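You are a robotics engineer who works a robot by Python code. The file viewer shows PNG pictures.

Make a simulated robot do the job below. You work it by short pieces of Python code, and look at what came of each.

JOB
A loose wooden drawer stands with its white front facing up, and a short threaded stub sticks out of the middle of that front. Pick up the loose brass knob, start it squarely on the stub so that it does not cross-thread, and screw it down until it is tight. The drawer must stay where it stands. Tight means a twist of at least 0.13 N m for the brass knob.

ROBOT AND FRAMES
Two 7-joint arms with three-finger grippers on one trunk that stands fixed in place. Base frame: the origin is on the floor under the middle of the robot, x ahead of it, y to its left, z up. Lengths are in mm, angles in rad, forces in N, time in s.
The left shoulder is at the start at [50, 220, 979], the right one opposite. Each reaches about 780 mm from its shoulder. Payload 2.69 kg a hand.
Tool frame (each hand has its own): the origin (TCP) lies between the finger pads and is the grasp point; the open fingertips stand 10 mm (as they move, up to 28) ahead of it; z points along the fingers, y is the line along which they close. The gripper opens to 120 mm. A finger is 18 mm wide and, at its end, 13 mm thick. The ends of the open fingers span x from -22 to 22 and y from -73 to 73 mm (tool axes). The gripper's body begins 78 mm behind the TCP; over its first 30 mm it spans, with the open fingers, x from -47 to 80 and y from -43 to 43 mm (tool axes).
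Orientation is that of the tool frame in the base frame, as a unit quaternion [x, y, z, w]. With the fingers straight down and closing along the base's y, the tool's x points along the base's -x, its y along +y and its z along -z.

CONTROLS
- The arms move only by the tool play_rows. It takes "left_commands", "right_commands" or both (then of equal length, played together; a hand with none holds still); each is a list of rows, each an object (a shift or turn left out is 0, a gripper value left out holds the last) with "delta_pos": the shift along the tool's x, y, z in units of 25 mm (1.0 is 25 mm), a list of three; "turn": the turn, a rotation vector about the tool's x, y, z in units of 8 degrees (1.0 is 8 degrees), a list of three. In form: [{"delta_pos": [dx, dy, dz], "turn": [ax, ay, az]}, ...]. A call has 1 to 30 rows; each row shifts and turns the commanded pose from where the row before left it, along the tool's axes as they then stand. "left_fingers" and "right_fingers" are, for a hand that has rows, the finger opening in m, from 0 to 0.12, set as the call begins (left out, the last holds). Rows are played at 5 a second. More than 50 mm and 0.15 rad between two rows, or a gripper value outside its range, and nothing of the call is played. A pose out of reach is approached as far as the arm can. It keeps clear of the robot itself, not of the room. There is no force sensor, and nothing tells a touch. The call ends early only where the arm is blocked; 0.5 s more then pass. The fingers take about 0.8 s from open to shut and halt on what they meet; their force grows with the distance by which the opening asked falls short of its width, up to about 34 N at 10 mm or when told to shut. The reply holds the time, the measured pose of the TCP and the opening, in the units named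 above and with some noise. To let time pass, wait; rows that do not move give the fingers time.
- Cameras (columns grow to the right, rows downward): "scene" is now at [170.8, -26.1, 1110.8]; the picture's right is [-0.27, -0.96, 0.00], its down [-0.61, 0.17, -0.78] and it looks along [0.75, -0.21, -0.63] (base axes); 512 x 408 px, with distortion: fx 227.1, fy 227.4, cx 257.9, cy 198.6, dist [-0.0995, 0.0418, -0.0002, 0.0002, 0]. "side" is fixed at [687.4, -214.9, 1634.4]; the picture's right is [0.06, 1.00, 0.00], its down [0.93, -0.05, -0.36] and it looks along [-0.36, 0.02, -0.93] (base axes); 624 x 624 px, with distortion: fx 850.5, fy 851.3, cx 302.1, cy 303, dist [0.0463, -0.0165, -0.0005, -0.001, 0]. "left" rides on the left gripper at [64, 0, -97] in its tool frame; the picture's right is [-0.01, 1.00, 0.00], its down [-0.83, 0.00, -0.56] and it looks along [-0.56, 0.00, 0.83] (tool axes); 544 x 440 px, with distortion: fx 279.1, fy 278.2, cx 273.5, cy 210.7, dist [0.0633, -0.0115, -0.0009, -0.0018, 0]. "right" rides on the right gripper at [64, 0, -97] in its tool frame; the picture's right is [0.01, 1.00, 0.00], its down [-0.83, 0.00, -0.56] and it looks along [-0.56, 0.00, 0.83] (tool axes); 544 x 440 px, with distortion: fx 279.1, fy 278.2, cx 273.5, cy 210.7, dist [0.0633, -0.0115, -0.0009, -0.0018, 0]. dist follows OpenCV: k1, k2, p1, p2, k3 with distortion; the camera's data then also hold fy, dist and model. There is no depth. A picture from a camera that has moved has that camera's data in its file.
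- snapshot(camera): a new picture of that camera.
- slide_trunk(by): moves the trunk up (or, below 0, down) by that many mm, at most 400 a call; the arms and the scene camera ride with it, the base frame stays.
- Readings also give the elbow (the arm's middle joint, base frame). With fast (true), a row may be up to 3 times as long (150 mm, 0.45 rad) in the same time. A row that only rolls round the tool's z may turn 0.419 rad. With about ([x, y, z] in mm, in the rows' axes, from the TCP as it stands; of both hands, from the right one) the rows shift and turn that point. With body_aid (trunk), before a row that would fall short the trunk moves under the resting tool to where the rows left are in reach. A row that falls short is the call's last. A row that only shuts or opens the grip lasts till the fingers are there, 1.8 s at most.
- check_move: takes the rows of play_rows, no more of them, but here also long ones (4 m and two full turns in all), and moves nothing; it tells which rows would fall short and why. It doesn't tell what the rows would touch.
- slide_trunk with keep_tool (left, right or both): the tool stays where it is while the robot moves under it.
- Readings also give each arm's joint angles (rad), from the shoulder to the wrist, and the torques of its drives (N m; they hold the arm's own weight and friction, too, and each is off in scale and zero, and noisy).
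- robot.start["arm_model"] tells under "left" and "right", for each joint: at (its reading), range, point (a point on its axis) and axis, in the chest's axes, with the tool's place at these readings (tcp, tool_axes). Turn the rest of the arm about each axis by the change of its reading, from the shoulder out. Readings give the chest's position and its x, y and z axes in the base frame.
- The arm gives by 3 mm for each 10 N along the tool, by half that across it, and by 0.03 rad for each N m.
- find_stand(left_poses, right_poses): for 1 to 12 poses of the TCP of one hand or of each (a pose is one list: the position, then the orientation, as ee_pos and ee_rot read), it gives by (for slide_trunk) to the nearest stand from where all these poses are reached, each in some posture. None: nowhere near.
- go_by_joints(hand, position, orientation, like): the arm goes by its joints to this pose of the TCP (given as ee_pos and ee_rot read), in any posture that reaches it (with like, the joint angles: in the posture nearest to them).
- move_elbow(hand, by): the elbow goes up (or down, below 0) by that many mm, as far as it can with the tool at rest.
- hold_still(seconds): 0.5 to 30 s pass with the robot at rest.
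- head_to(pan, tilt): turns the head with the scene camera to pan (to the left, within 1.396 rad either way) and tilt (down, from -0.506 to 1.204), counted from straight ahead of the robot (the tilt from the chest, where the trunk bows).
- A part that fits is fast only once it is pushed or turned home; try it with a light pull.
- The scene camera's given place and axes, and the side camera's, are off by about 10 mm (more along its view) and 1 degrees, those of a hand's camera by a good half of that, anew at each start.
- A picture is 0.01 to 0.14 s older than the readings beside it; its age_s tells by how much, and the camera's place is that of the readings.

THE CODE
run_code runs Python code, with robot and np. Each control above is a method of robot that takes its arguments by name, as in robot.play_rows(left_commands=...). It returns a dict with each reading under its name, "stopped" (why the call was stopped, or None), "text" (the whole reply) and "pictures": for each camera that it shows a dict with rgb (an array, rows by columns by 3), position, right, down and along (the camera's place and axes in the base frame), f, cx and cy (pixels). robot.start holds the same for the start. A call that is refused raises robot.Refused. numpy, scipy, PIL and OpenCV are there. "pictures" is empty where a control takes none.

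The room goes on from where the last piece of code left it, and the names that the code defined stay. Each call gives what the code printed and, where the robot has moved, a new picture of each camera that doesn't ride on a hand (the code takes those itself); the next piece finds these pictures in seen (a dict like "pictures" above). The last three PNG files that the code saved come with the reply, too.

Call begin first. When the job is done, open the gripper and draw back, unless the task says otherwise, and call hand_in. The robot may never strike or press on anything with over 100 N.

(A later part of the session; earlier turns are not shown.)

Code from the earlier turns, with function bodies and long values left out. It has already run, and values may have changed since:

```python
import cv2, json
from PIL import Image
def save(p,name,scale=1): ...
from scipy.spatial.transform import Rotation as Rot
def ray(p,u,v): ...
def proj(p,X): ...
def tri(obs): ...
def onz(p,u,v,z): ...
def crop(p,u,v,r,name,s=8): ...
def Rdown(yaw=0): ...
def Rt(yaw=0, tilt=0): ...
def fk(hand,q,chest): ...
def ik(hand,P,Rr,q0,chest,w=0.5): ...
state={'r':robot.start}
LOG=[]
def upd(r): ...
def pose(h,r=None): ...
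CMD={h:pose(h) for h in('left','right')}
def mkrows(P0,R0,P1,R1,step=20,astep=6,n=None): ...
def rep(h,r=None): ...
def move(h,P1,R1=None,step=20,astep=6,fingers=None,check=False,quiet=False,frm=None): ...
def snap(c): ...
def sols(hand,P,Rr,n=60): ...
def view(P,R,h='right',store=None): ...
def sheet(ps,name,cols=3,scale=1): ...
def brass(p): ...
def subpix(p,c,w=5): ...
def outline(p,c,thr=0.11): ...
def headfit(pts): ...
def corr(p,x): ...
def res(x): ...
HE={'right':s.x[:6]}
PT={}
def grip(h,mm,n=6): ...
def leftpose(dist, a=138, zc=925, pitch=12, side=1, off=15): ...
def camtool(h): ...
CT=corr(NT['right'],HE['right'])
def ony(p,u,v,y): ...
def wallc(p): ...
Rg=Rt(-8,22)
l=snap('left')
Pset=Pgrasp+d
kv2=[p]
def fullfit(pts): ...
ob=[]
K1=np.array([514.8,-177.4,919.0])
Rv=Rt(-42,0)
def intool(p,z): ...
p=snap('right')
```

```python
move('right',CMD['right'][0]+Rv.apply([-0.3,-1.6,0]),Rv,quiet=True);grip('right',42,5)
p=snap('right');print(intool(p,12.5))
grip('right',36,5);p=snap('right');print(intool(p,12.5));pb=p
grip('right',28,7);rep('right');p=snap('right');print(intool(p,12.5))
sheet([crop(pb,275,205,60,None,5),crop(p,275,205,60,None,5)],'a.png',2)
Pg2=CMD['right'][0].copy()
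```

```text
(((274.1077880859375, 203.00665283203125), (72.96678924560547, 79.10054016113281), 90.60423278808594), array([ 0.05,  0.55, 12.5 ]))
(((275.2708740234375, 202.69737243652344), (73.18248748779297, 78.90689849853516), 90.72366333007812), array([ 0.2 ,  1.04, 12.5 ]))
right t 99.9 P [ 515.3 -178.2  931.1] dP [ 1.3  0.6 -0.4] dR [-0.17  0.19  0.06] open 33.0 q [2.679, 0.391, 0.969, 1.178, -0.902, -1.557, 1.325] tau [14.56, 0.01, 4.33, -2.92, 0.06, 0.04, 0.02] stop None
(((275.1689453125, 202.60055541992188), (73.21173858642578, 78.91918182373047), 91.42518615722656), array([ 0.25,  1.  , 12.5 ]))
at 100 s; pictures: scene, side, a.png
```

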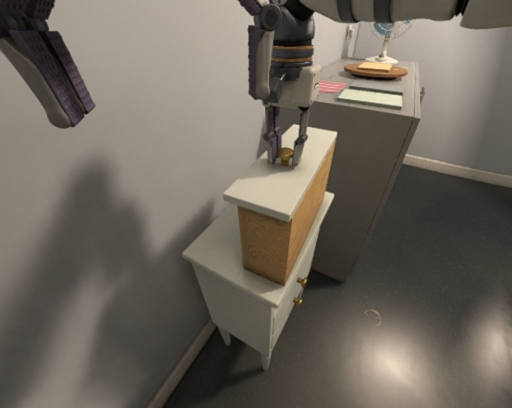

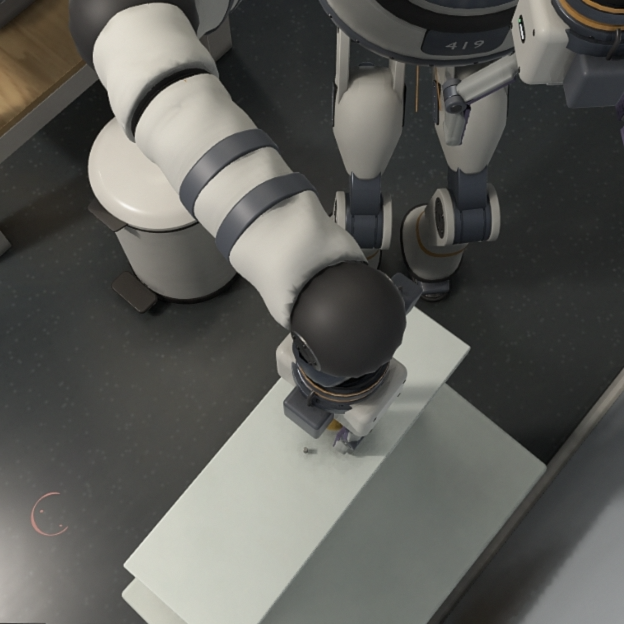

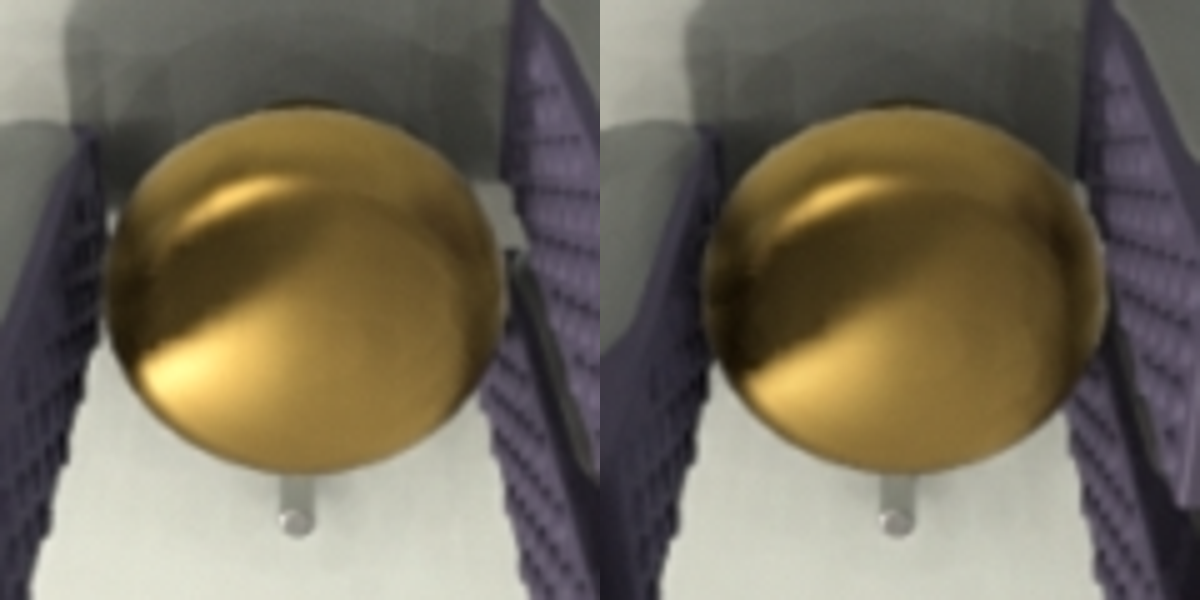

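```python
move('right',Pg2+[0,0,30],Rv,step=6,quiet=True)
move('right',[543.2,-204,961],Rv,step=10)
p=snap('right');print(intool(p,12.5));save(p,'a.png',2)
PL,RL=leftpose(225,a=160,side=-1,zc=930);print(PL,RL.as_matrix().round(2))
P0,R0=CMD['left']
print(np.degrees((R0.inv()*RL).as_rotvec()))
W1=np.array([440,-70,1060.])
rows=mkrows(P0,R0,W1,RL,step=20,astep=6);print(len(rows))
print(robot.check_move(left_commands=rows)['text'])
q=np.array(state['r']['left_joint angles'])
from scipy.spatial.transform import Slerp
def simpath(h,q,wps,n=8):
    for (Pa,Ra),(Pb,Rb) in zip(wps[:-1],wps[1:]):
        sl=Slerp([0,1],Rot.concatenate([Ra,Rb]))
        for t in np.linspace(0,1,n+1)[1:]:
            q,e=ik(h,Pa+(Pb-Pa)*t,sl(t),q,state['r']);pts=fk(h,q,state['r'])[2]
            print(q.round(2),round(e,1),'elb',pts[3].round(0),round(wallc(pts[3])),'wr',pts[5].round(0),round(wallc(pts[5])))
    return q
q=simpath('left',q,[(P0,R0),(W1,RL),(PL,RL)])
```

```text
right t 102.5 P [ 544.3 -204.6  959.4] dP [ 1.1 -0.6 -1.6] dR [-0.13  0.3   0.06] open 33.0 q [2.637, 0.311, 0.953, 0.855, -0.883, -1.689, 1.133] tau [16.54, -0.67, 3.33, -3.46, -0.02, 0.07, -0.01] stop None
(((275.2045593261719, 202.97996520996094), (72.18392181396484, 78.47872161865234), 92.20332336425781), array([ 0.06,  1.01, 12.5 ]))
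[ 446.18148521 -129.10103812  950.16743401] [[-0.57  0.17  0.8 ]
 [-0.82 -0.12 -0.56]
 [-0.   -0.98  0.21]]
[ 93.20236124 -48.39968066 -39.19328861]
19
left hand would fall short: row 18, 19 (row 18: joint 5 at its end (1 is at the shoulder); short by 6.0 mm and 0.105 rad; another posture of the arm reaches the last pose; with body_aid the robot looks for a place from which the rows are in reach)
[ 2.96  0.22  1.42  1.4  -0.71 -1.57  1.3 ] 0.0 elb [ 225.  257. 1213.] 172 wr [ 331.   21. 1293.] 263
[ 2.96  0.36  1.43  1.61 -0.81 -1.3   1.45] 0.0 elb [ 220.  297. 1206.] 147 wr [ 316.   53. 1273.] 252
[ 2.96  0.48  1.41  1.82 -0.96 -1.03  1.64] 0.0 elb [ 214.  330. 1197.] 128 wr [ 300.   78. 1244.] 245
[ 2.96  0.57  1.37  2.01 -1.24 -0.77  1.95] 0.0 elb [ 209.  353. 1188.] 115 wr [ 285.   95. 1205.] 245
[ 2.85  0.62  1.41  2.18 -1.8  -0.69  2.48] 0.0 elb [ 224.  367. 1165.] 95 wr [ 272.  101. 1161.] 249
[ 2.61  0.62  1.53  2.3  -2.37 -0.87  2.9 ] 0.0 elb [ 262.  366. 1121.] 69 wr [ 264.   96. 1112.] 258
[ 2.23  0.54  1.72  2.36 -2.81 -1.14  2.99] 0.0 elb [ 308.  345. 1040.] 51 wr [ 260.   80. 1062.] 272
[ 2.14  0.46  1.84  2.33 -2.85 -1.26  2.99] 52.0 elb [ 320.  326. 1022.] 56 wr [ 259.   68. 1072.] 282
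[ 2.13  0.44  1.82  2.32 -2.85 -1.27  2.99] 60.0 elb [ 322.  321. 1020.] 58 wr [ 260.   62. 1067.] 285
[ 2.13  0.42  1.81  2.3  -2.85 -1.27  2.99] 67.8 elb [ 325.  315. 1018.] 60 wr [ 262.   56. 1062.] 288
[ 2.12  0.4   1.79  2.29 -2.85 -1.28  2.99] 75.7 elb [ 327.  309. 1016.] 63 wr [ 263.   49. 1057.] 292
[ 2.12  0.38  1.77  2.27 -2.85 -1.28  2.99] 83.4 elb [ 329.  302. 1014.] 66 wr [ 265.   43. 1052.] 295
[ 2.11  0.36  1.75  2.25 -2.85 -1.27  2.99] 91.1 elb [ 331.  296. 1012.] 69 wr [ 267.   36. 1047.] 298
[ 2.1   0.33  1.74  2.23 -2.85 -1.27  2.99] 98.6 elb [ 333.  289. 1010.] 73 wr [ 270.   28. 1042.] 302
[ 2.1   0.31  1.72  2.21 -2.85 -1.27  2.99] 106.1 elb [ 335.  282. 1007.] 76 wr [ 272.   21. 1037.] 305
[ 2.09  0.28  1.7   2.18 -2.85 -1.26  2.99] 113.4 elb [ 337.  275. 1005.] 80 wr [ 275.   13. 1031.] 309
at 103 s; pictures: scene, side, a.png
```

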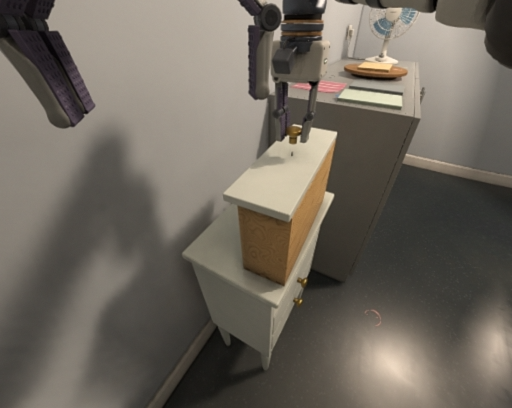

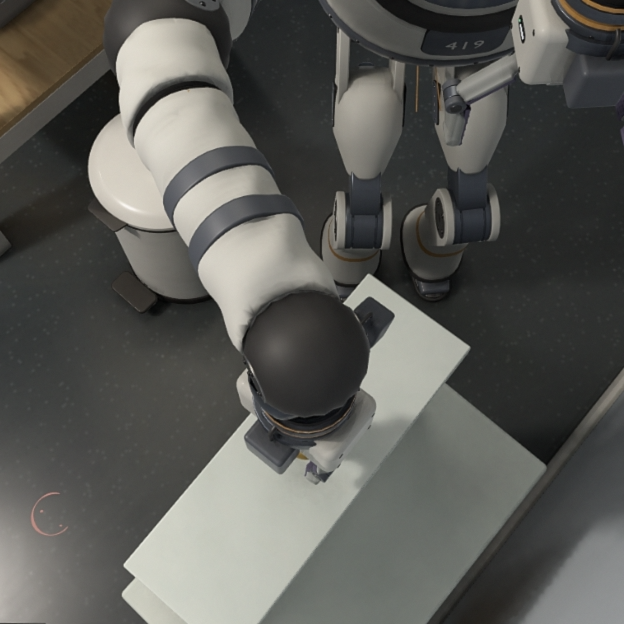

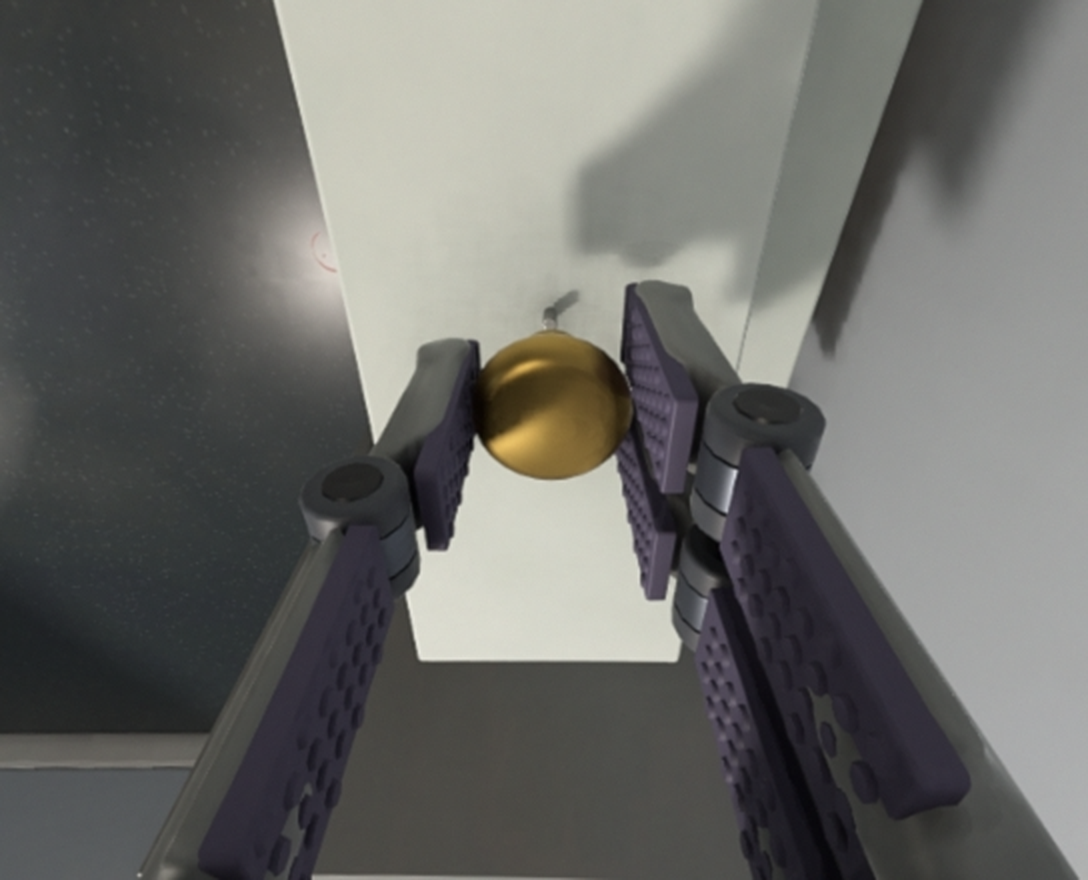

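```python
def segd(a,b,c,d):
    s=np.linspace(0,1,15)[:,None];A=a+(b-a)*s;B=c+(d-c)*s
    return np.linalg.norm(A[:,None]-B[None],axis=2).min()
Pr,Rr_,ptr,_=fk('right',state['r']['right_joint angles'],state['r'])
rsegs=[(ptr[1],ptr[3]),(ptr[3],ptr[5]),(ptr[5],Pr),(Pr+Rr_@[0,0,-130],Pr+Rr_@[80,0,-110])]
def jpath(qs,n=6):
    for qa,qb in zip(qs[:-1],qs[1:]):
        for t in np.linspace(0,1,n+1)[1:]:
            q=np.array(qa)+(np.array(qb)-np.array(qa))*t;P,R,pts,_=fk('left',q,state['r']);tip=P+R@[0,0,28];cam=P+R@[80,0,-110]
            dd=min(segd(a,b,c,d) for a,b in((pts[3],pts[5]),(pts[5],tip),(P+R@[0,0,-130],cam)) for c,d in rsegs)
            print(q.round(2),'tip',tip.round(0),round(wallc(tip)),'cam',cam.round(0),'elb',pts[3].round(0),round(wallc(pts[3])),'wr',pts[5].round(0),'dR',round(dd))
        print()
qA=np.array(state['r']['left_joint angles'])
qF,e=ik('left',PL,RL,np.array([2.55,-0.1,0.85,2.1,-0.1,1.6,0.9]),state['r']);print(qF.round(2),e)
PW=PL+[-25,45,70];qW,e=ik('left',PW,RL,qF+[.2,0,0,0,0,0,0],state['r']);print(qW.round(2),e,PW)
jpath([qA,qW,qF])
```

```text
[ 2.55 -0.12  0.86  2.12 -0.13  1.59  0.91] 3.95314050029386e-05
[ 2.82  0.05  0.91  2.36 -0.02  1.53  0.95] 0.0004958286434473799 [ 421.18148521  -84.10103812 1020.16743401]
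[ 2.94  0.06  1.31  1.39 -0.55 -1.26  1.13] tip [ 350. -121. 1009.] 351 cam [ 266.  -67. 1133.] elb [ 234.  212. 1209.] 198 wr [ 342.  -34. 1241.] dR 145
[ 2.91  0.06  1.23  1.59 -0.44 -0.7   1.09] tip [ 348. -203.  992.] 410 cam [ 261. -110. 1088.] elb [ 240.  212. 1203.] 193 wr [ 335.  -40. 1179.] dR 142
[ 2.89  0.06  1.15  1.78 -0.34 -0.14  1.06] tip [ 357. -248.  995.] 436 cam [ 258. -138. 1055.] elb [ 247.  212. 1197.] 188 wr [ 322.  -35. 1117.] dR 138
[ 2.87  0.06  1.07  1.97 -0.23  0.41  1.02] tip [ 384. -247. 1006.] 415 cam [ 263. -146. 1031.] elb [ 253.  213. 1192.] 183 wr [ 302.  -19. 1061.] dR 136
[ 2.85  0.06  0.99  2.17 -0.13  0.97  0.99] tip [ 421. -195. 1016.] 353 cam [ 275. -129. 1012.] elb [ 259.  213. 1186.] 179 wr [ 276.    7. 1012.] dR 95
[ 2.82  0.05  0.91  2.36 -0.02  1.53  0.95] tip [ 444. -100. 1026.] 270 cam [287. -88. 997.] elb [ 265.  214. 1180.] 174 wr [245.  40. 974.] dR 80

[ 2.78  0.03  0.91  2.32 -0.04  1.54  0.95] tip [ 450. -107. 1015.] 270 cam [294. -95. 987.] elb [ 273.  206. 1169.] 174 wr [251.  32. 964.] dR 79
[ 2.73 -0.    0.9   2.28 -0.06  1.55  0.94] tip [ 456. -114. 1004.] 271 cam [ 299. -103.  975.] elb [ 282.  198. 1158.] 174 wr [256.  25. 953.] dR 82
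[ 2.69 -0.03  0.89  2.24 -0.08  1.56  0.93] tip [ 460. -122.  992.] 273 cam [ 304. -110.  964.] elb [ 289.  190. 1147.] 174 wr [261.  17. 941.] dR 88
[ 2.64 -0.06  0.88  2.2  -0.09  1.57  0.93] tip [ 464. -129.  980.] 276 cam [ 307. -118.  952.] elb [ 296.  182. 1135.] 175 wr [264.  10. 929.] dR 96
[ 2.6  -0.09  0.87  2.16 -0.11  1.58  0.92] tip [ 467. -137.  968.] 279 cam [ 310. -125.  940.] elb [ 302.  174. 1123.] 177 wr [267.   2. 917.] dR 103
[ 2.55 -0.12  0.86  2.12 -0.13  1.59  0.91] tip [ 469. -145.  956.] 284 cam [ 312. -133.  927.] elb [ 307.  166. 1110.] 179 wr [270.  -5. 904.] dR 96
at 103 s; pictures: none, as the robot has not moved
```

```python
move('right',[543.2,-204,961],Rt(138-1e-3,0) if False else Rt(48,0),astep=8,quiet=True)
move('right',[543.2,-204,961],Rt(138,0),astep=8)
p=snap('right');print(intool(p,12.5))
grip('left',3,5)
PL,RL=leftpose(225,a=160,side=-1,zc=940,pitch=10)
PW=PL+[-15,30,55];qW,e=ik('left',PW,RL,np.array([2.78,0.03,0.91,2.32,-0.04,1.54,0.95]),state['r']);print(qW.round(2),e,PW)
r=upd(robot.go_by_joints(hand='left',position=list(map(float,PW)),orientation=list(map(float,RL.as_quat())),like=list(map(float,qW))))
CMD['left']=(PW,RL);rep('left');rep('right');print(r['left_elbow'])
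l=snap('left');save(l,'a.png',2)
```

```text
right t 108.3 P [ 544.4 -205.   960.8] dP [ 1.2 -1.  -0.2] dR [ 0.19  0.17 -0.09] open 33.0 q [2.499, 0.368, 1.314, 0.85, -1.178, -1.813, -1.934] tau [15.54, 0.02, 3.48, -1.36, -0.05, 0.09, 0.05] stop None
(((275.20428466796875, 202.8646240234375), (72.04786682128906, 78.36670684814453), 92.29759216308594), array([ 0.12,  1.01, 12.5 ]))
[2.79 0.03 0.93 2.29 0.   1.48 0.94] 0.00015370156464208 [ 431.71068592  -99.47158844 1011.84387323]
Traceback (most recent call last):
  File "code31", line 8, in <module>
    r=upd(robot.go_by_joints(hand='left',position=list(map(float,PW)),orientation=list(map(float,RL.as_quat())),like=list(map(float,qW))))
          ~~~~~~~~~~~~~~~~~~^^^^^^^^^^^^^^^^^^^^^^^^^^^^^^^^^^^^^^^^^^^^^^^^^^^^^^^^^^^^^^^^^^^^^^^^^^^^^^^^^^^^^^^^^^^^^^^^^^^^^^^^^^^^^
Refused: it found no way there; nothing moved
at 111 s; pictures: scene, side
```

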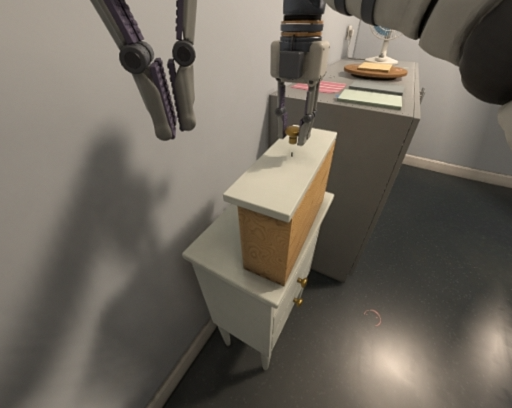

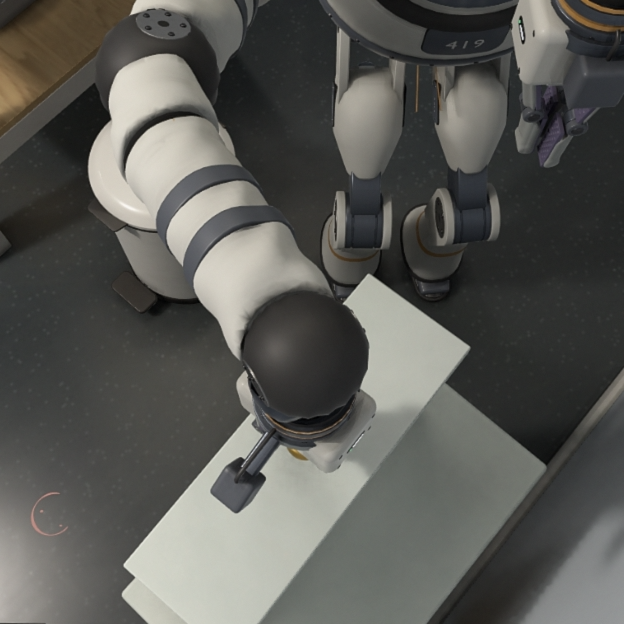

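```python
for a in (140,150,160):
    for zc in (940,1000):
        P,R=leftpose(225,a=a,side=-1,zc=zc,pitch=10);print(a,zc,robot.find_stand(left_poses=[list(map(float,np.r_[P,R.as_quat()]))])['text'])
def jrows(h,qa,qb,n,Pend=None,Rend=None):
    P0,R0=CMD[h];Pa,Ra,_,_=fk(h,qa,state['r']);off=P0-Pa;rows=[]
    for k,t in enumerate(np.linspace(0,1,n+1)[1:]):
        P,R,_,_=fk(h,qa+(qb-qa)*t,state['r']);P=P+off*(1-t);R=Rot.from_matrix(R)
        if k==n-1 and Pend is not None: P,R=Pend,Rend
        rows+=mkrows(P0,R0,P,R,n=1);P0,R0=P,R
    return rows
PL,RL=leftpose(225,a=148,side=-1,zc=940,pitch=10)
PW=PL+[-10,10,50];qW,e=ik('left',PW,RL,np.array([2.7,0.1,0.8,2.2,-0.3,1.3,0.95]),state['r']);print(qW.round(2),e,PW)
qA=np.array(state['r']['left_joint angles'])
jpath([qA,qW])
rows=jrows('left',qA,qW,30,PW,RL);print(max(np.linalg.norm(r['turn'])*8 for r in rows))
print(robot.check_move(left_commands=rows)['text'])
```

```text
140 940 by: 0.0
140 1000 by: 0.0
150 940 by: 0.0
150 1000 by: 0.0
160 940 by: 0.0
160 1000 by: 0.0
[ 2.72  0.18  0.82  2.2  -0.36  1.2   1.04] 0.0003221351687771781 [ 454.32665781 -101.04400862 1006.84387323]
[ 2.92  0.09  1.29  1.37 -0.61 -1.31  1.14] tip [ 373.  -99. 1008.] 319 cam [ 284.  -55. 1133.] elb [ 237.  218. 1207.] 191 wr [ 356.  -22. 1244.] dR 134
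[ 2.88  0.1   1.2   1.54 -0.56 -0.81  1.12] tip [ 392. -165.  984.] 352 cam [ 296.  -87. 1084.] elb [ 248.  224. 1198.] 179 wr [ 362.  -20. 1183.] dR 109
[ 2.84  0.12  1.11  1.7  -0.51 -0.31  1.1 ] tip [ 410. -207.  978.] 369 cam [ 304. -108. 1046.] elb [ 257.  230. 1188.] 168 wr [ 361.  -11. 1122.] dR 102
[ 2.8   0.14  1.01  1.87 -0.46  0.2   1.08] tip [ 431. -215.  986.] 360 cam [ 311. -115. 1019.] elb [ 267.  237. 1178.] 157 wr [ 351.    7. 1064.] dR 99
[ 2.76  0.16  0.92  2.04 -0.41  0.7   1.06] tip [ 454. -186.  999.] 323 cam [ 317. -105. 1000.] elb [ 275.  243. 1168.] 146 wr [ 333.   30. 1012.] dR 83
[ 2.72  0.18  0.82  2.2  -0.36  1.2   1.04] tip [ 473. -121. 1012.] 264 cam [322. -76. 988.] elb [ 283.  250. 1157.] 136 wr [306.  58. 969.] dR 67

3.894799085860485
every row is in reach
at 111 s; pictures: scene, side
```

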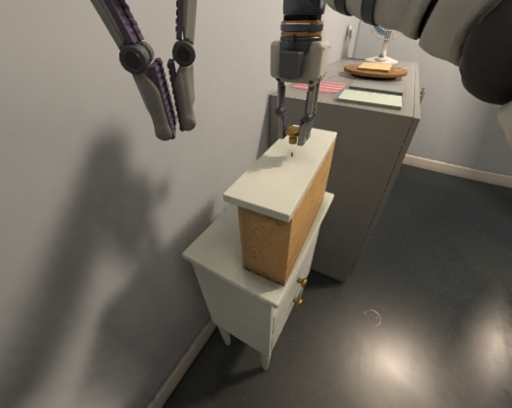

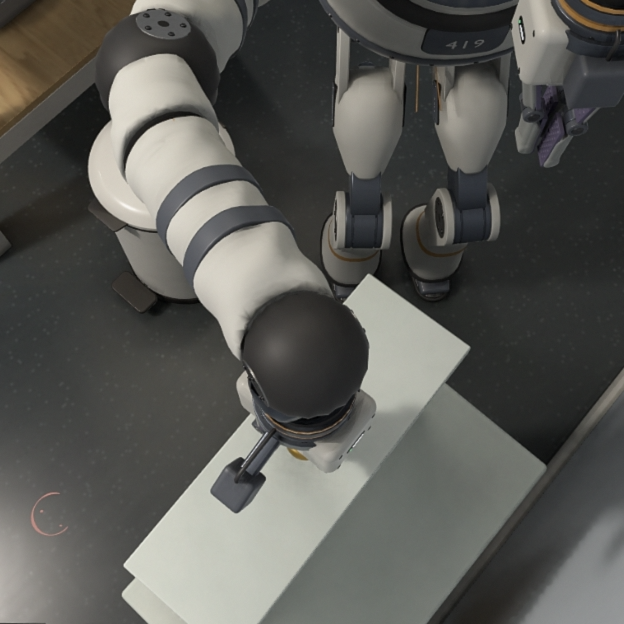

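```python
for ch in (rows[:10],rows[10:22],rows[22:]):
    r=upd(robot.play_rows(left_commands=ch));print(r['left_ee_pos'],r['left_joint angles'],r['left_elbow'],round(wallc(r['left_elbow'])),r['stopped'])
    if r['stopped'] or wallc(r['left_elbow'])<105: print('halt');break
else:
    CMD['left']=(PW,RL);rep('left')
rep('right')
l=snap('left');save(l,'a.png',2)
```

```text
[389.4, -150.1, 1006.8] [2.641, 0.147, 1.529, 1.52, -0.972, -1.016, 1.37] [291.1, 235.4, 1143.1] 140 None
[429.2, -182.9, 996.1] [2.22, 0.321, 1.583, 1.939, -2.482, -0.49, 2.611] [329.3, 287.2, 1036.0] 77 None
halt
right t 115.8 P [ 544.3 -204.9  961.7] dP [ 1.1 -0.9  0.7] dR [ 0.19  0.17 -0.2 ] open 33.0 q [2.51, 0.363, 1.314, 0.843, -1.176, -1.822, -1.936] tau [15.92, -0.49, 3.79, -1.97, 0.03, -0.1, 0.04] stop None
at 116 s; pictures: scene, side, a.png
```

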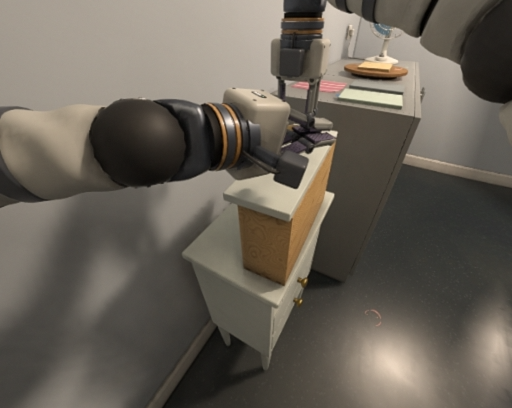

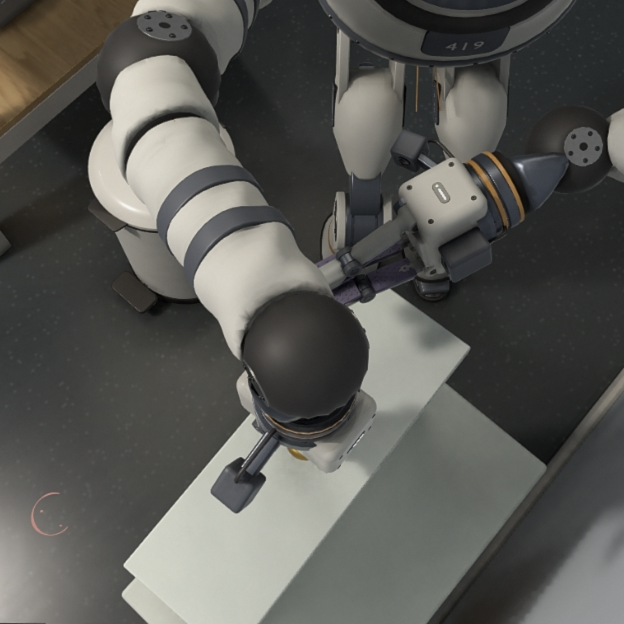

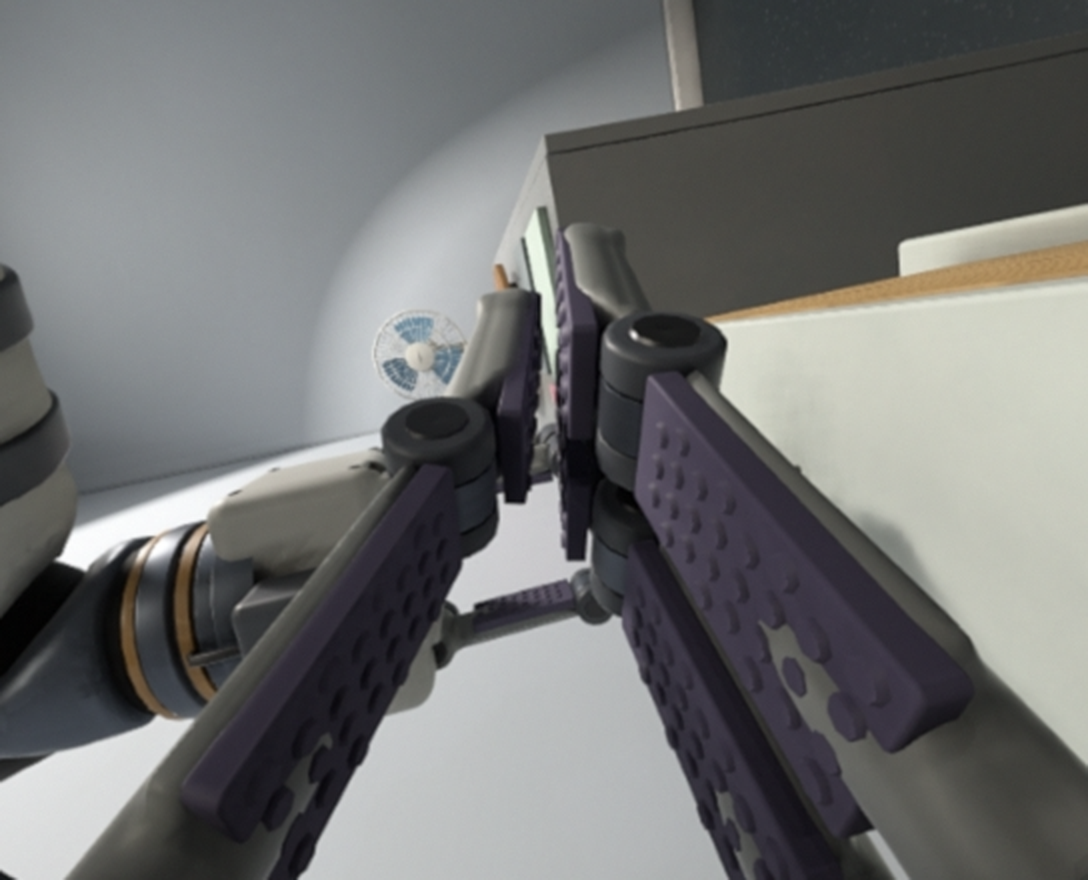

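```python
CMD['left']=pose('left');print(state['r']['left_joint torques'])
Pr,Rr_,ptr,_=fk('right',state['r']['right_joint angles'],state['r'])
rsegs=[(ptr[1],ptr[3]),(ptr[3],ptr[5]),(ptr[5],Pr),(Pr+Rr_@[0,0,-130],Pr+Rr_@[80,0,-110])]
qA=np.array(state['r']['left_joint angles'])
jpath([qA,qW],8)
qM=np.array([2.72,0.25,1.05,2.0,-0.45,0.35,0.95])
jpath([qA,qM,qW],6)
```

```text
[12.57, 0.56, 8.64, -1.5, -0.84, 0.45, -0.03]
[ 2.28  0.3   1.49  1.97 -2.22 -0.28  2.41] tip [ 369. -226.  963.] 412 cam [ 271. -105.  994.] elb [ 328.  280. 1050.] 83 wr [ 335.   10. 1030.] dR 167
[ 2.35  0.28  1.39  2.01 -1.95 -0.07  2.22] tip [ 313. -231.  955.] 455 cam [240. -94. 991.] elb [ 324.  275. 1065.] 89 wr [ 326.    9. 1018.] dR 147
[ 2.41  0.27  1.3   2.04 -1.69  0.14  2.02] tip [ 280. -231.  964.] 479 cam [223. -85. 993.] elb [ 320.  270. 1080.] 95 wr [ 319.   10. 1007.] dR 123
[ 2.47  0.25  1.2   2.07 -1.42  0.36  1.82] tip [ 275. -230.  981.] 481 cam [218. -82. 999.] elb [ 315.  266. 1095.] 102 wr [314.  14. 995.] dR 108
[ 2.53  0.23  1.11  2.11 -1.16  0.57  1.63] tip [ 299. -226.  998.] 461 cam [ 226.  -84. 1002.] elb [ 309.  261. 1110.] 109 wr [311.  22. 985.] dR 109
[ 2.6   0.21  1.01  2.14 -0.89  0.78  1.43] tip [ 347. -212. 1007.] 417 cam [ 247.  -88. 1001.] elb [ 302.  257. 1124.] 117 wr [309.  31. 976.] dR 131
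[ 2.66  0.19  0.92  2.17 -0.63  0.99  1.23] tip [ 410. -179. 1009.] 350 cam [280. -88. 994.] elb [ 294.  254. 1138.] 126 wr [308.  43. 968.] dR 136
[ 2.72  0.18  0.82  2.2  -0.36  1.2   1.04] tip [ 474. -121. 1005.] 263 cam [323. -77. 982.] elb [ 285.  250. 1151.] 135 wr [307.  57. 963.] dR 109

[ 2.3   0.31  1.49  1.95 -2.14 -0.35  2.33] tip [ 392. -218.  962.] 389 cam [ 285. -105.  996.] elb [ 326.  281. 1056.] 83 wr [ 340.   12. 1039.] dR 152
[ 2.39  0.3   1.41  1.96 -1.8  -0.21  2.06] tip [ 356. -221.  951.] 417 cam [266. -96. 993.] elb [ 320.  278. 1077.] 90 wr [ 338.   11. 1038.] dR 176
[ 2.47  0.29  1.32  1.97 -1.47 -0.07  1.78] tip [ 339. -222.  955.] 430 cam [258. -91. 996.] elb [ 312.  275. 1097.] 97 wr [ 336.   13. 1036.] dR 164
[ 2.55  0.27  1.23  1.98 -1.13  0.07  1.5 ] tip [ 344. -222.  967.] 426 cam [ 260.  -91. 1001.] elb [ 303.  273. 1116.] 105 wr [ 337.   17. 1035.] dR 157
[ 2.64  0.26  1.14  1.99 -0.79  0.21  1.23] tip [ 373. -216.  980.] 402 cam [ 275.  -94. 1005.] elb [ 293.  270. 1135.] 115 wr [ 338.   23. 1036.] dR 155
[ 2.72  0.25  1.05  2.   -0.45  0.35  0.95] tip [ 421. -198.  988.] 355 cam [ 301.  -95. 1006.] elb [ 280.  268. 1153.] 125 wr [ 341.   31. 1037.] dR 123

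[ 2.72  0.24  1.01  2.03 -0.44  0.49  0.96] tip [ 432. -193.  990.] 344 cam [ 305.  -97. 1001.] elb [ 281.  265. 1153.] 127 wr [ 336.   34. 1023.] dR 113
[ 2.72  0.23  0.97  2.07 -0.42  0.63  0.98] tip [ 442. -184.  993.] 331 cam [308. -96. 996.] elb [ 282.  262. 1152.] 128 wr [ 330.   37. 1010.] dR 104
[ 2.72  0.21  0.94  2.1  -0.41  0.78  0.99] tip [ 451. -173.  995.] 316 cam [312. -94. 992.] elb [ 283.  259. 1152.] 130 wr [325.  41. 997.] dR 98
[ 2.72  0.2   0.9   2.14 -0.39  0.92  1.01] tip [ 460. -158.  998.] 299 cam [316. -90. 988.] elb [ 283.  256. 1152.] 131 wr [319.  46. 985.] dR 96
[ 2.72  0.19  0.86  2.17 -0.38  1.06  1.02] tip [ 468. -141. 1001.] 281 cam [320. -84. 985.] elb [ 284.  253. 1152.] 133 wr [313.  52. 974.] dR 100
[ 2.72  0.18  0.82  2.2  -0.36  1.2   1.04] tip [ 474. -121. 1005.] 263 cam [323. -77. 982.] elb [ 285.  250. 1151.] 135 wr [307.  57. 963.] dR 109
at 116 s; pictures: none, as the robot has not moved
```

```python
PM,RM,_,_=fk('left',qM,state['r']);RM=Rot.from_matrix(RM)
r=upd(robot.go_by_joints(hand='left',position=list(map(float,PM)),orientation=list(map(float,RM.as_quat())),like=list(map(float,qM))))
CMD['left']=(PM,RM);rep('left');print(r['left_elbow'],wallc(r['left_elbow']));rep('right')
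```

```text
left t 118.4 P [ 412.2 -171.   994.2] dP [-0.   1.5  0.2] dR [-0.08  0.04 -0.23] open 2.9 q [2.697, 0.258, 1.063, 1.997, -0.44, 0.342, 0.916] tau [12.25, 1.92, 6.17, -4.0, -0.34, 1.24, 0.09] stop None
[283.6, 271.4, 1148.4] 120.20815280171307
right t 118.4 P [ 544.3 -204.9  961.4] dP [ 1.1 -0.9  0.4] dR [ 0.19  0.17 -0.2 ] open 33.0 q [2.508, 0.363, 1.304, 0.845, -1.169, -1.815, -1.936] tau [15.66, 0.02, 3.99, -1.2, -0.03, -0.04, -0.02] stop None
at 118 s; pictures: scene, side
```

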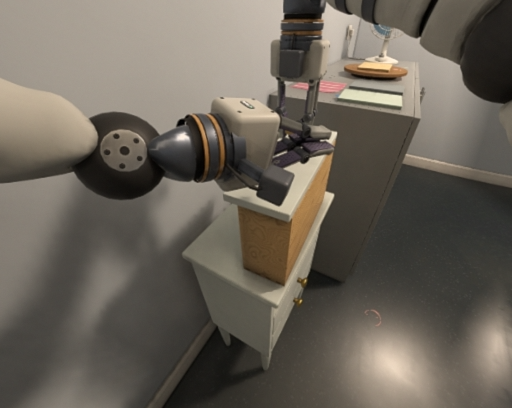

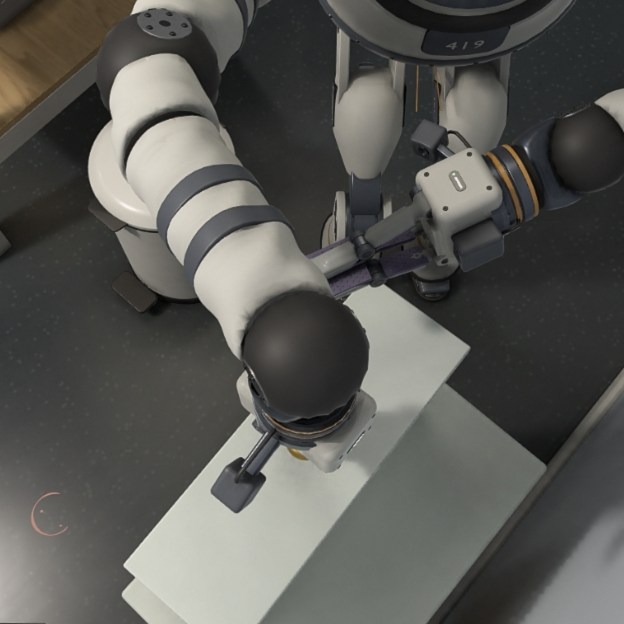

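```python
PL,RL=leftpose(225,a=157,side=-1,zc=940,pitch=10);print(PL)
PW=PL+[-8,5,30]
P0,R0=CMD['left'];sl=Slerp([0,1],Rot.concatenate([R0,RL]))
for t in (.25,.5,.75,1):
    r=move('left',P0+(PW-P0)*t,sl(t),astep=4);print(r['left_elbow'],round(wallc(r['left_elbow'])))
    if r['stopped']: break
    if wallc(r['left_elbow'])<110:
        r=upd(robot.move_elbow(hand='left',by=35));print(' up',r['left_elbow'],round(wallc(r['left_elbow'])))
l=snap('left');save(l,'a.png',2)
```

```text
[ 450.74656216 -124.52488963  956.84387323]
left t 119.4 P [ 420.6 -159.1  993.4] dP [0.8 0.2 1.2] dR [ 0.08  0.08 -0.05] open 2.9 q [2.731, 0.222, 0.991, 2.101, -0.33, 0.641, 0.88] tau [10.94, 1.94, 5.57, -4.2, -0.7, 1.19, 0.04] stop None
[281.0, 261.6, 1158.0] 129
left t 120.5 P [ 426.5 -147.3  990.5] dP [-1.  -1.3  0.1] dR [0.25 0.04 0.09] open 2.9 q [2.71, 0.178, 0.97, 2.169, -0.241, 0.913, 0.838] tau [10.41, 2.12, 5.87, -4.16, -0.82, 1.16, -0.02] stop None
[284.9, 250.8, 1154.7] 134
left t 121.4 P [ 435.7 -133.   988.9] dP [ 0.6 -0.2  0.3] dR [-0.08  0.22 -0.1 ] open 2.9 q [2.651, 0.133, 0.972, 2.204, -0.187, 1.176, 0.81] tau [11.03, 2.11, 4.98, -3.45, -1.04, 1.07, -0.03] stop None
[293.6, 234.8, 1138.2] 139
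left t 122.4 P [ 443.6 -120.   986. ] dP [ 0.9 -0.5 -0.8] dR [ 0.03  0.28 -0.08] open 2.9 q [2.583, 0.075, 0.986, 2.204, -0.14, 1.415, 0.791] tau [11.87, 3.12, 5.53, -2.62, -1.2, 0.87, -0.03] stop None
[303.1, 217.9, 1123.1] 144
at 122 s; pictures: scene, side, a.png
```

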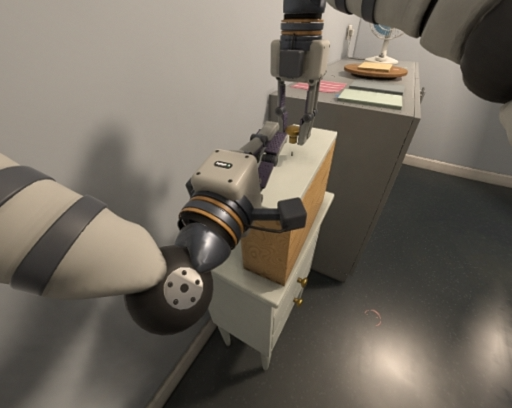

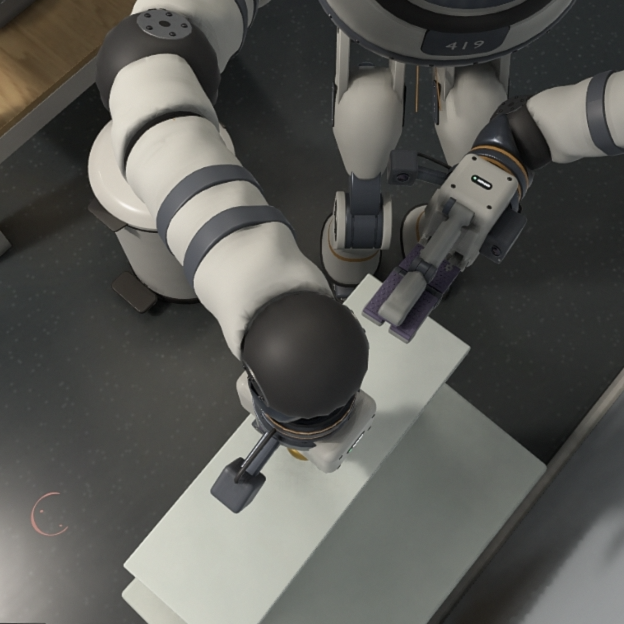

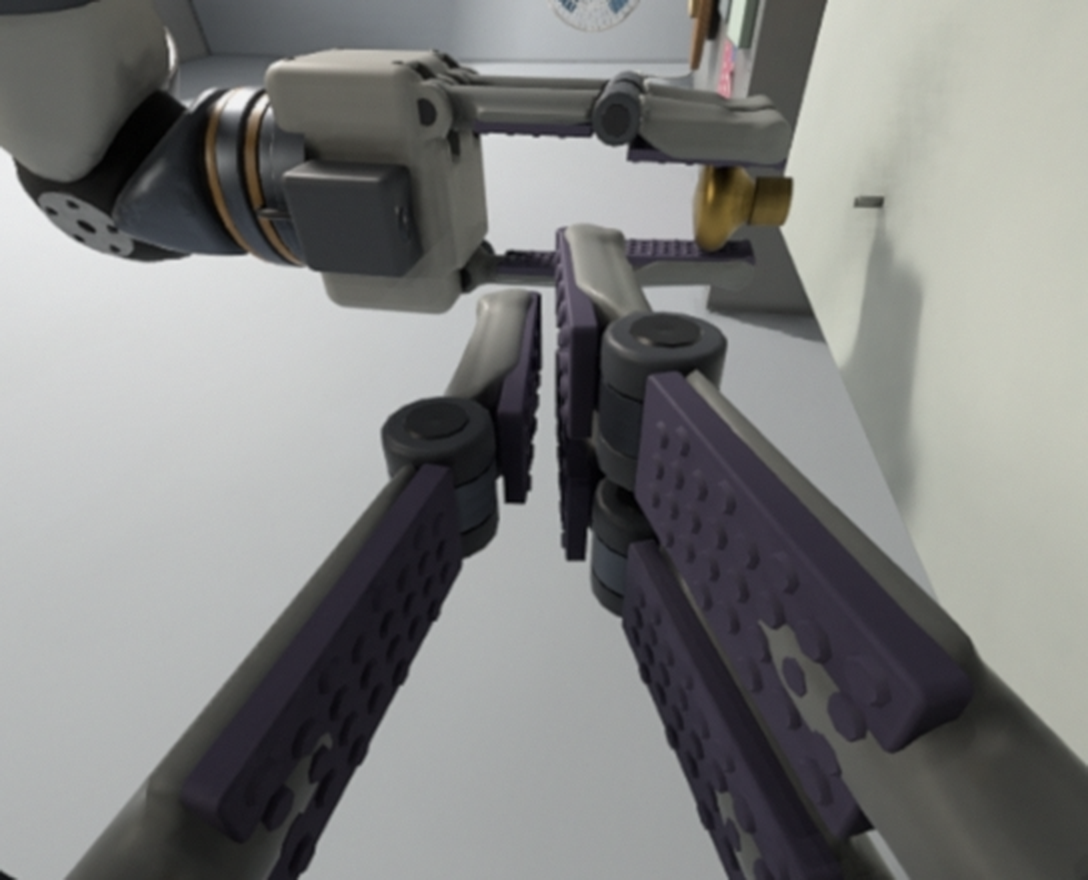

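```python
r=move('left',PL+[-3,2,0],RL,step=8);print(r['left_elbow'],round(wallc(r['left_elbow'])))
upd(robot.hold_still(seconds=.6))
l=snap('left');save(np.rot90(l['rgb'],-1),'a.png',2)
def lcrop(l,u=372,v=100,ru=45,rv=45,s=10):
    return np.array(Image.fromarray(np.ascontiguousarray(np.rot90(l['rgb'][v-rv:v+rv,u-ru:u+ru],-1))).resize((2*rv*s,2*ru*s),Image.BICUBIC))
save(lcrop(l,355,100,55,45),'b.png')
```

```text
left t 123.5 P [ 447.6 -122.4  956.1] dP [-0.1  0.1 -0.7] dR [-0.02  0.18  0.03] open 2.9 q [2.503, 0.037, 0.932, 2.164, -0.213, 1.459, 0.806] tau [11.25, 2.12, 5.56, -2.46, -1.25, 1.03, 0.02] stop None
[315.6, 206.8, 1098.5] 143
at 124 s; pictures: scene, side, a.png, b.png
```

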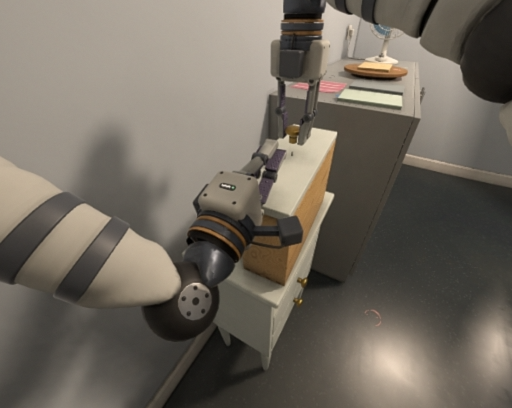

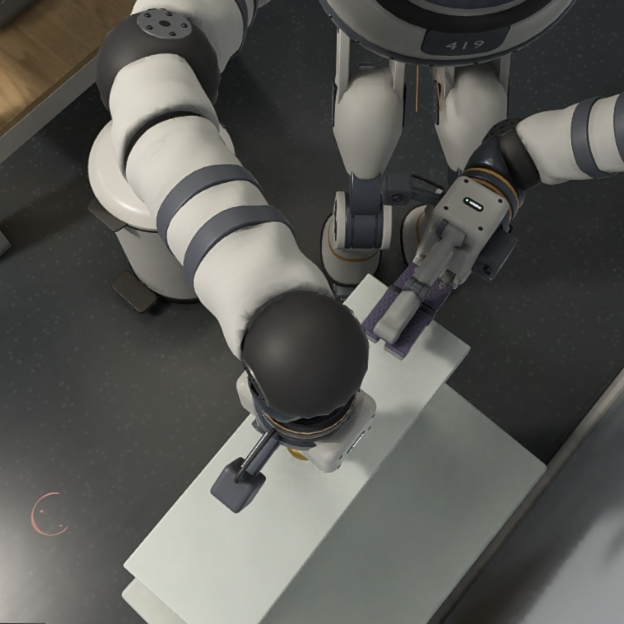

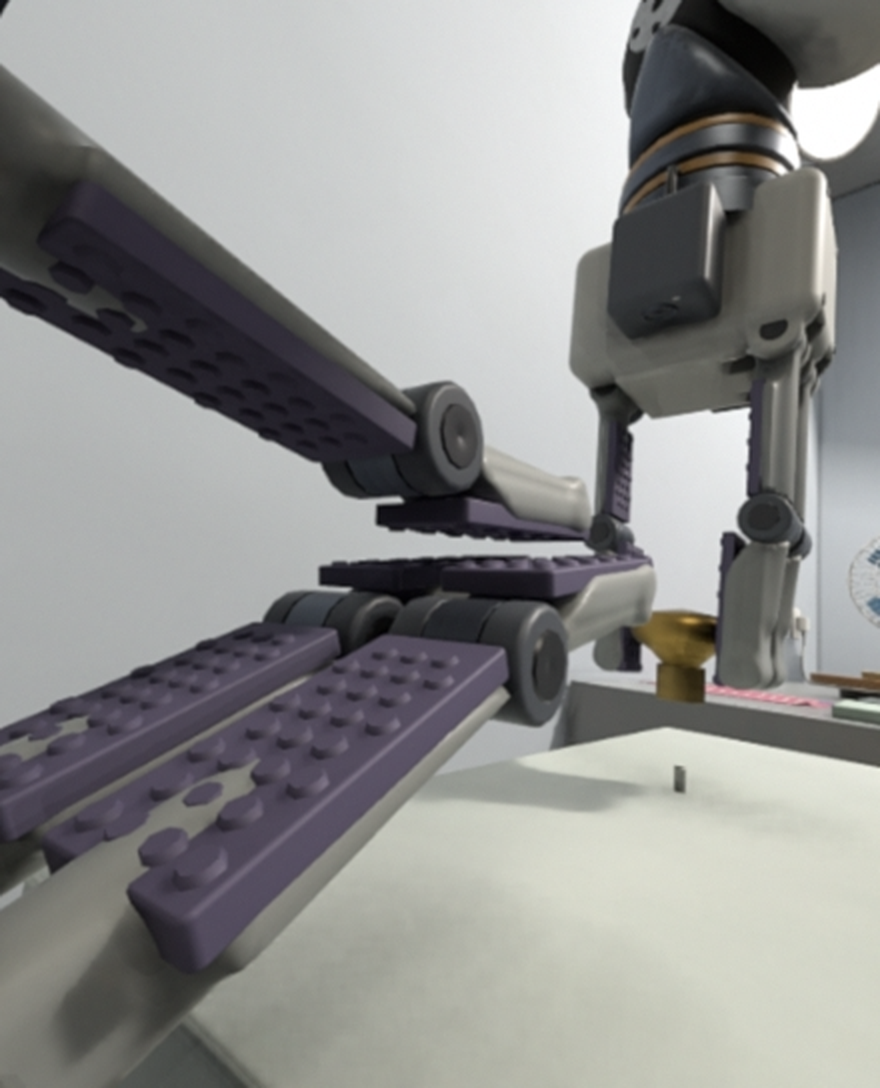

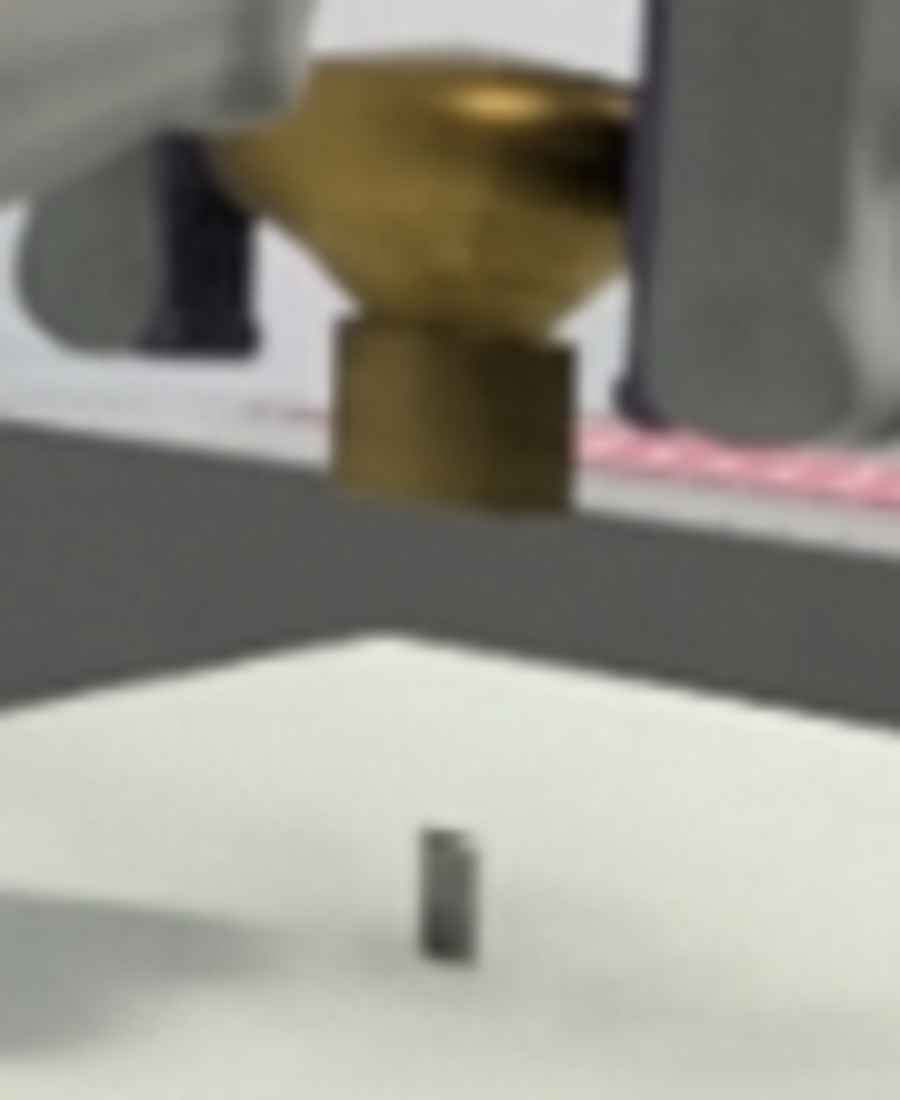

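```python
STUB=PT['base'].copy();STUB[2]=895.5
def rect(l,half=30,z0=-8,z1=62,ppm=10,fix=None):
    lc=dict(l)
    if fix is not None:
        for k in('position','right','down','along'): lc[k]=fix[k]
    d=STUB-lc['position'];d[2]=0;d/=np.linalg.norm(d);sv=np.array([d[1],-d[0],0])
    s=(np.arange(int(2*half*ppm))+.5)/ppm-half;z=z1-(np.arange(int((z1-z0)*ppm))+.5)/ppm
    S,Zz=np.meshgrid(s,z);X=STUB+S[...,None]*sv+Zz[...,None]*[0,0,1]
    uv=proj(lc,X.reshape(-1,3)).reshape(*S.shape,2).astype(np.float32)
    return cv2.remap(l['rgb'],uv[...,0],uv[...,1],cv2.INTER_CUBIC),s,z,sv
# shift the left camera so that the stub's foot falls on its picture place
ub=300+955/10-.5; vb=55+(900-448)/10-.5
o,dv=ray(l,ub,vb);t=(STUB-o)@dv;LF=dict(l);LF['position']=l['position']+(STUB-(o+dv*t));print(LF['position']-l['position'],t)
scan=[]
for yaw in (157,112,67,22,-23,-68,-113):
    move('right',[543.2,-204,961],Rt(yaw,0),astep=8,quiet=True);upd(robot.hold_still(seconds=.7));rep('right')
    scan.append((yaw,snap('left'),snap('right')))
sheet([rect(x[1],fix=LF,ppm=6)[0] for x in scan],'a.png',4)
sheet([crop(x[2],275,165,20,None,8) for x in scan],'b.png',4)
save(np.rot90(scan[4][1]['rgb'],-1),'c.png',1.5)
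```

```text
[ 6.18144735 10.03005241  5.07681777] 232.15591934865188
right t 125.9 P [ 543.  -204.5  961.5] dP [-0.2 -0.5  0.5] dR [-0.   -0.    0.16] open 33.0 q [2.508, 0.365, 1.311, 0.85, -1.176, -1.815, -2.271] tau [16.05, 0.0, 3.94, -0.76, 0.06, 0.09, 0.02] stop None
right t 128.2 P [ 543.2 -204.9  961.1] dP [ 0.  -0.9  0.1] dR [-0.16 -0.03  0.02] open 33.0 q [2.522, 0.36, 1.257, 0.852, -1.134, -1.792, -1.491] tau [15.97, -0.26, 3.71, -1.67, 0.01, -0.02, 0.0] stop None
right t 130.5 P [ 543.1 -204.9  961.1] dP [-0.1 -0.9  0.1] dR [0.   0.   0.16] open 33.0 q [2.553, 0.351, 1.185, 0.852, -1.075, -1.766, -0.721] tau [15.67, -0.07, 3.84, -1.79, 0.05, -0.04, 0.01] stop None
right t 132.8 P [ 543.6 -203.6  960.4] dP [ 0.4  0.4 -0.6] dR [-0.18  0.32  0.01] open 33.0 q [2.59, 0.335, 1.105, 0.845, -1.007, -1.747, 0.047] tau [15.54, 0.18, 3.46, -2.26, 0.09, -0.02, 0.02] stop None
right t 135.0 P [ 543.7 -204.   960.3] dP [ 0.5  0.  -0.7] dR [-0.11  0.02 -0.07] open 33.0 q [2.623, 0.321, 1.016, 0.85, -0.934, -1.712, 0.815] tau [15.67, -0.53, 3.61, -2.71, 0.1, -0.05, -0.01] stop None
right t 137.4 P [ 543.6 -204.   961.1] dP [0.4 0.  0.1] dR [-0.16 -0.03  0.02] open 33.0 q [2.639, 0.304, 0.93, 0.852, -0.864, -1.681, 1.578] tau [15.66, -0.11, 3.41, -3.37, 0.02, 0.0, 0.01] stop None
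right t 139.7 P [ 543.3 -204.9  959.5] dP [ 0.1 -0.9 -1.5] dR [0.03 0.16 0.16] open 33.0 q [2.676, 0.274, 0.82, 0.852, -0.766, -1.648, 2.33] tau [15.3, 0.01, 3.31, -3.92, 0.0, 0.04, 0.03] stop None
at 140 s; pictures: scene, side, a.png, b.png, c.png
```

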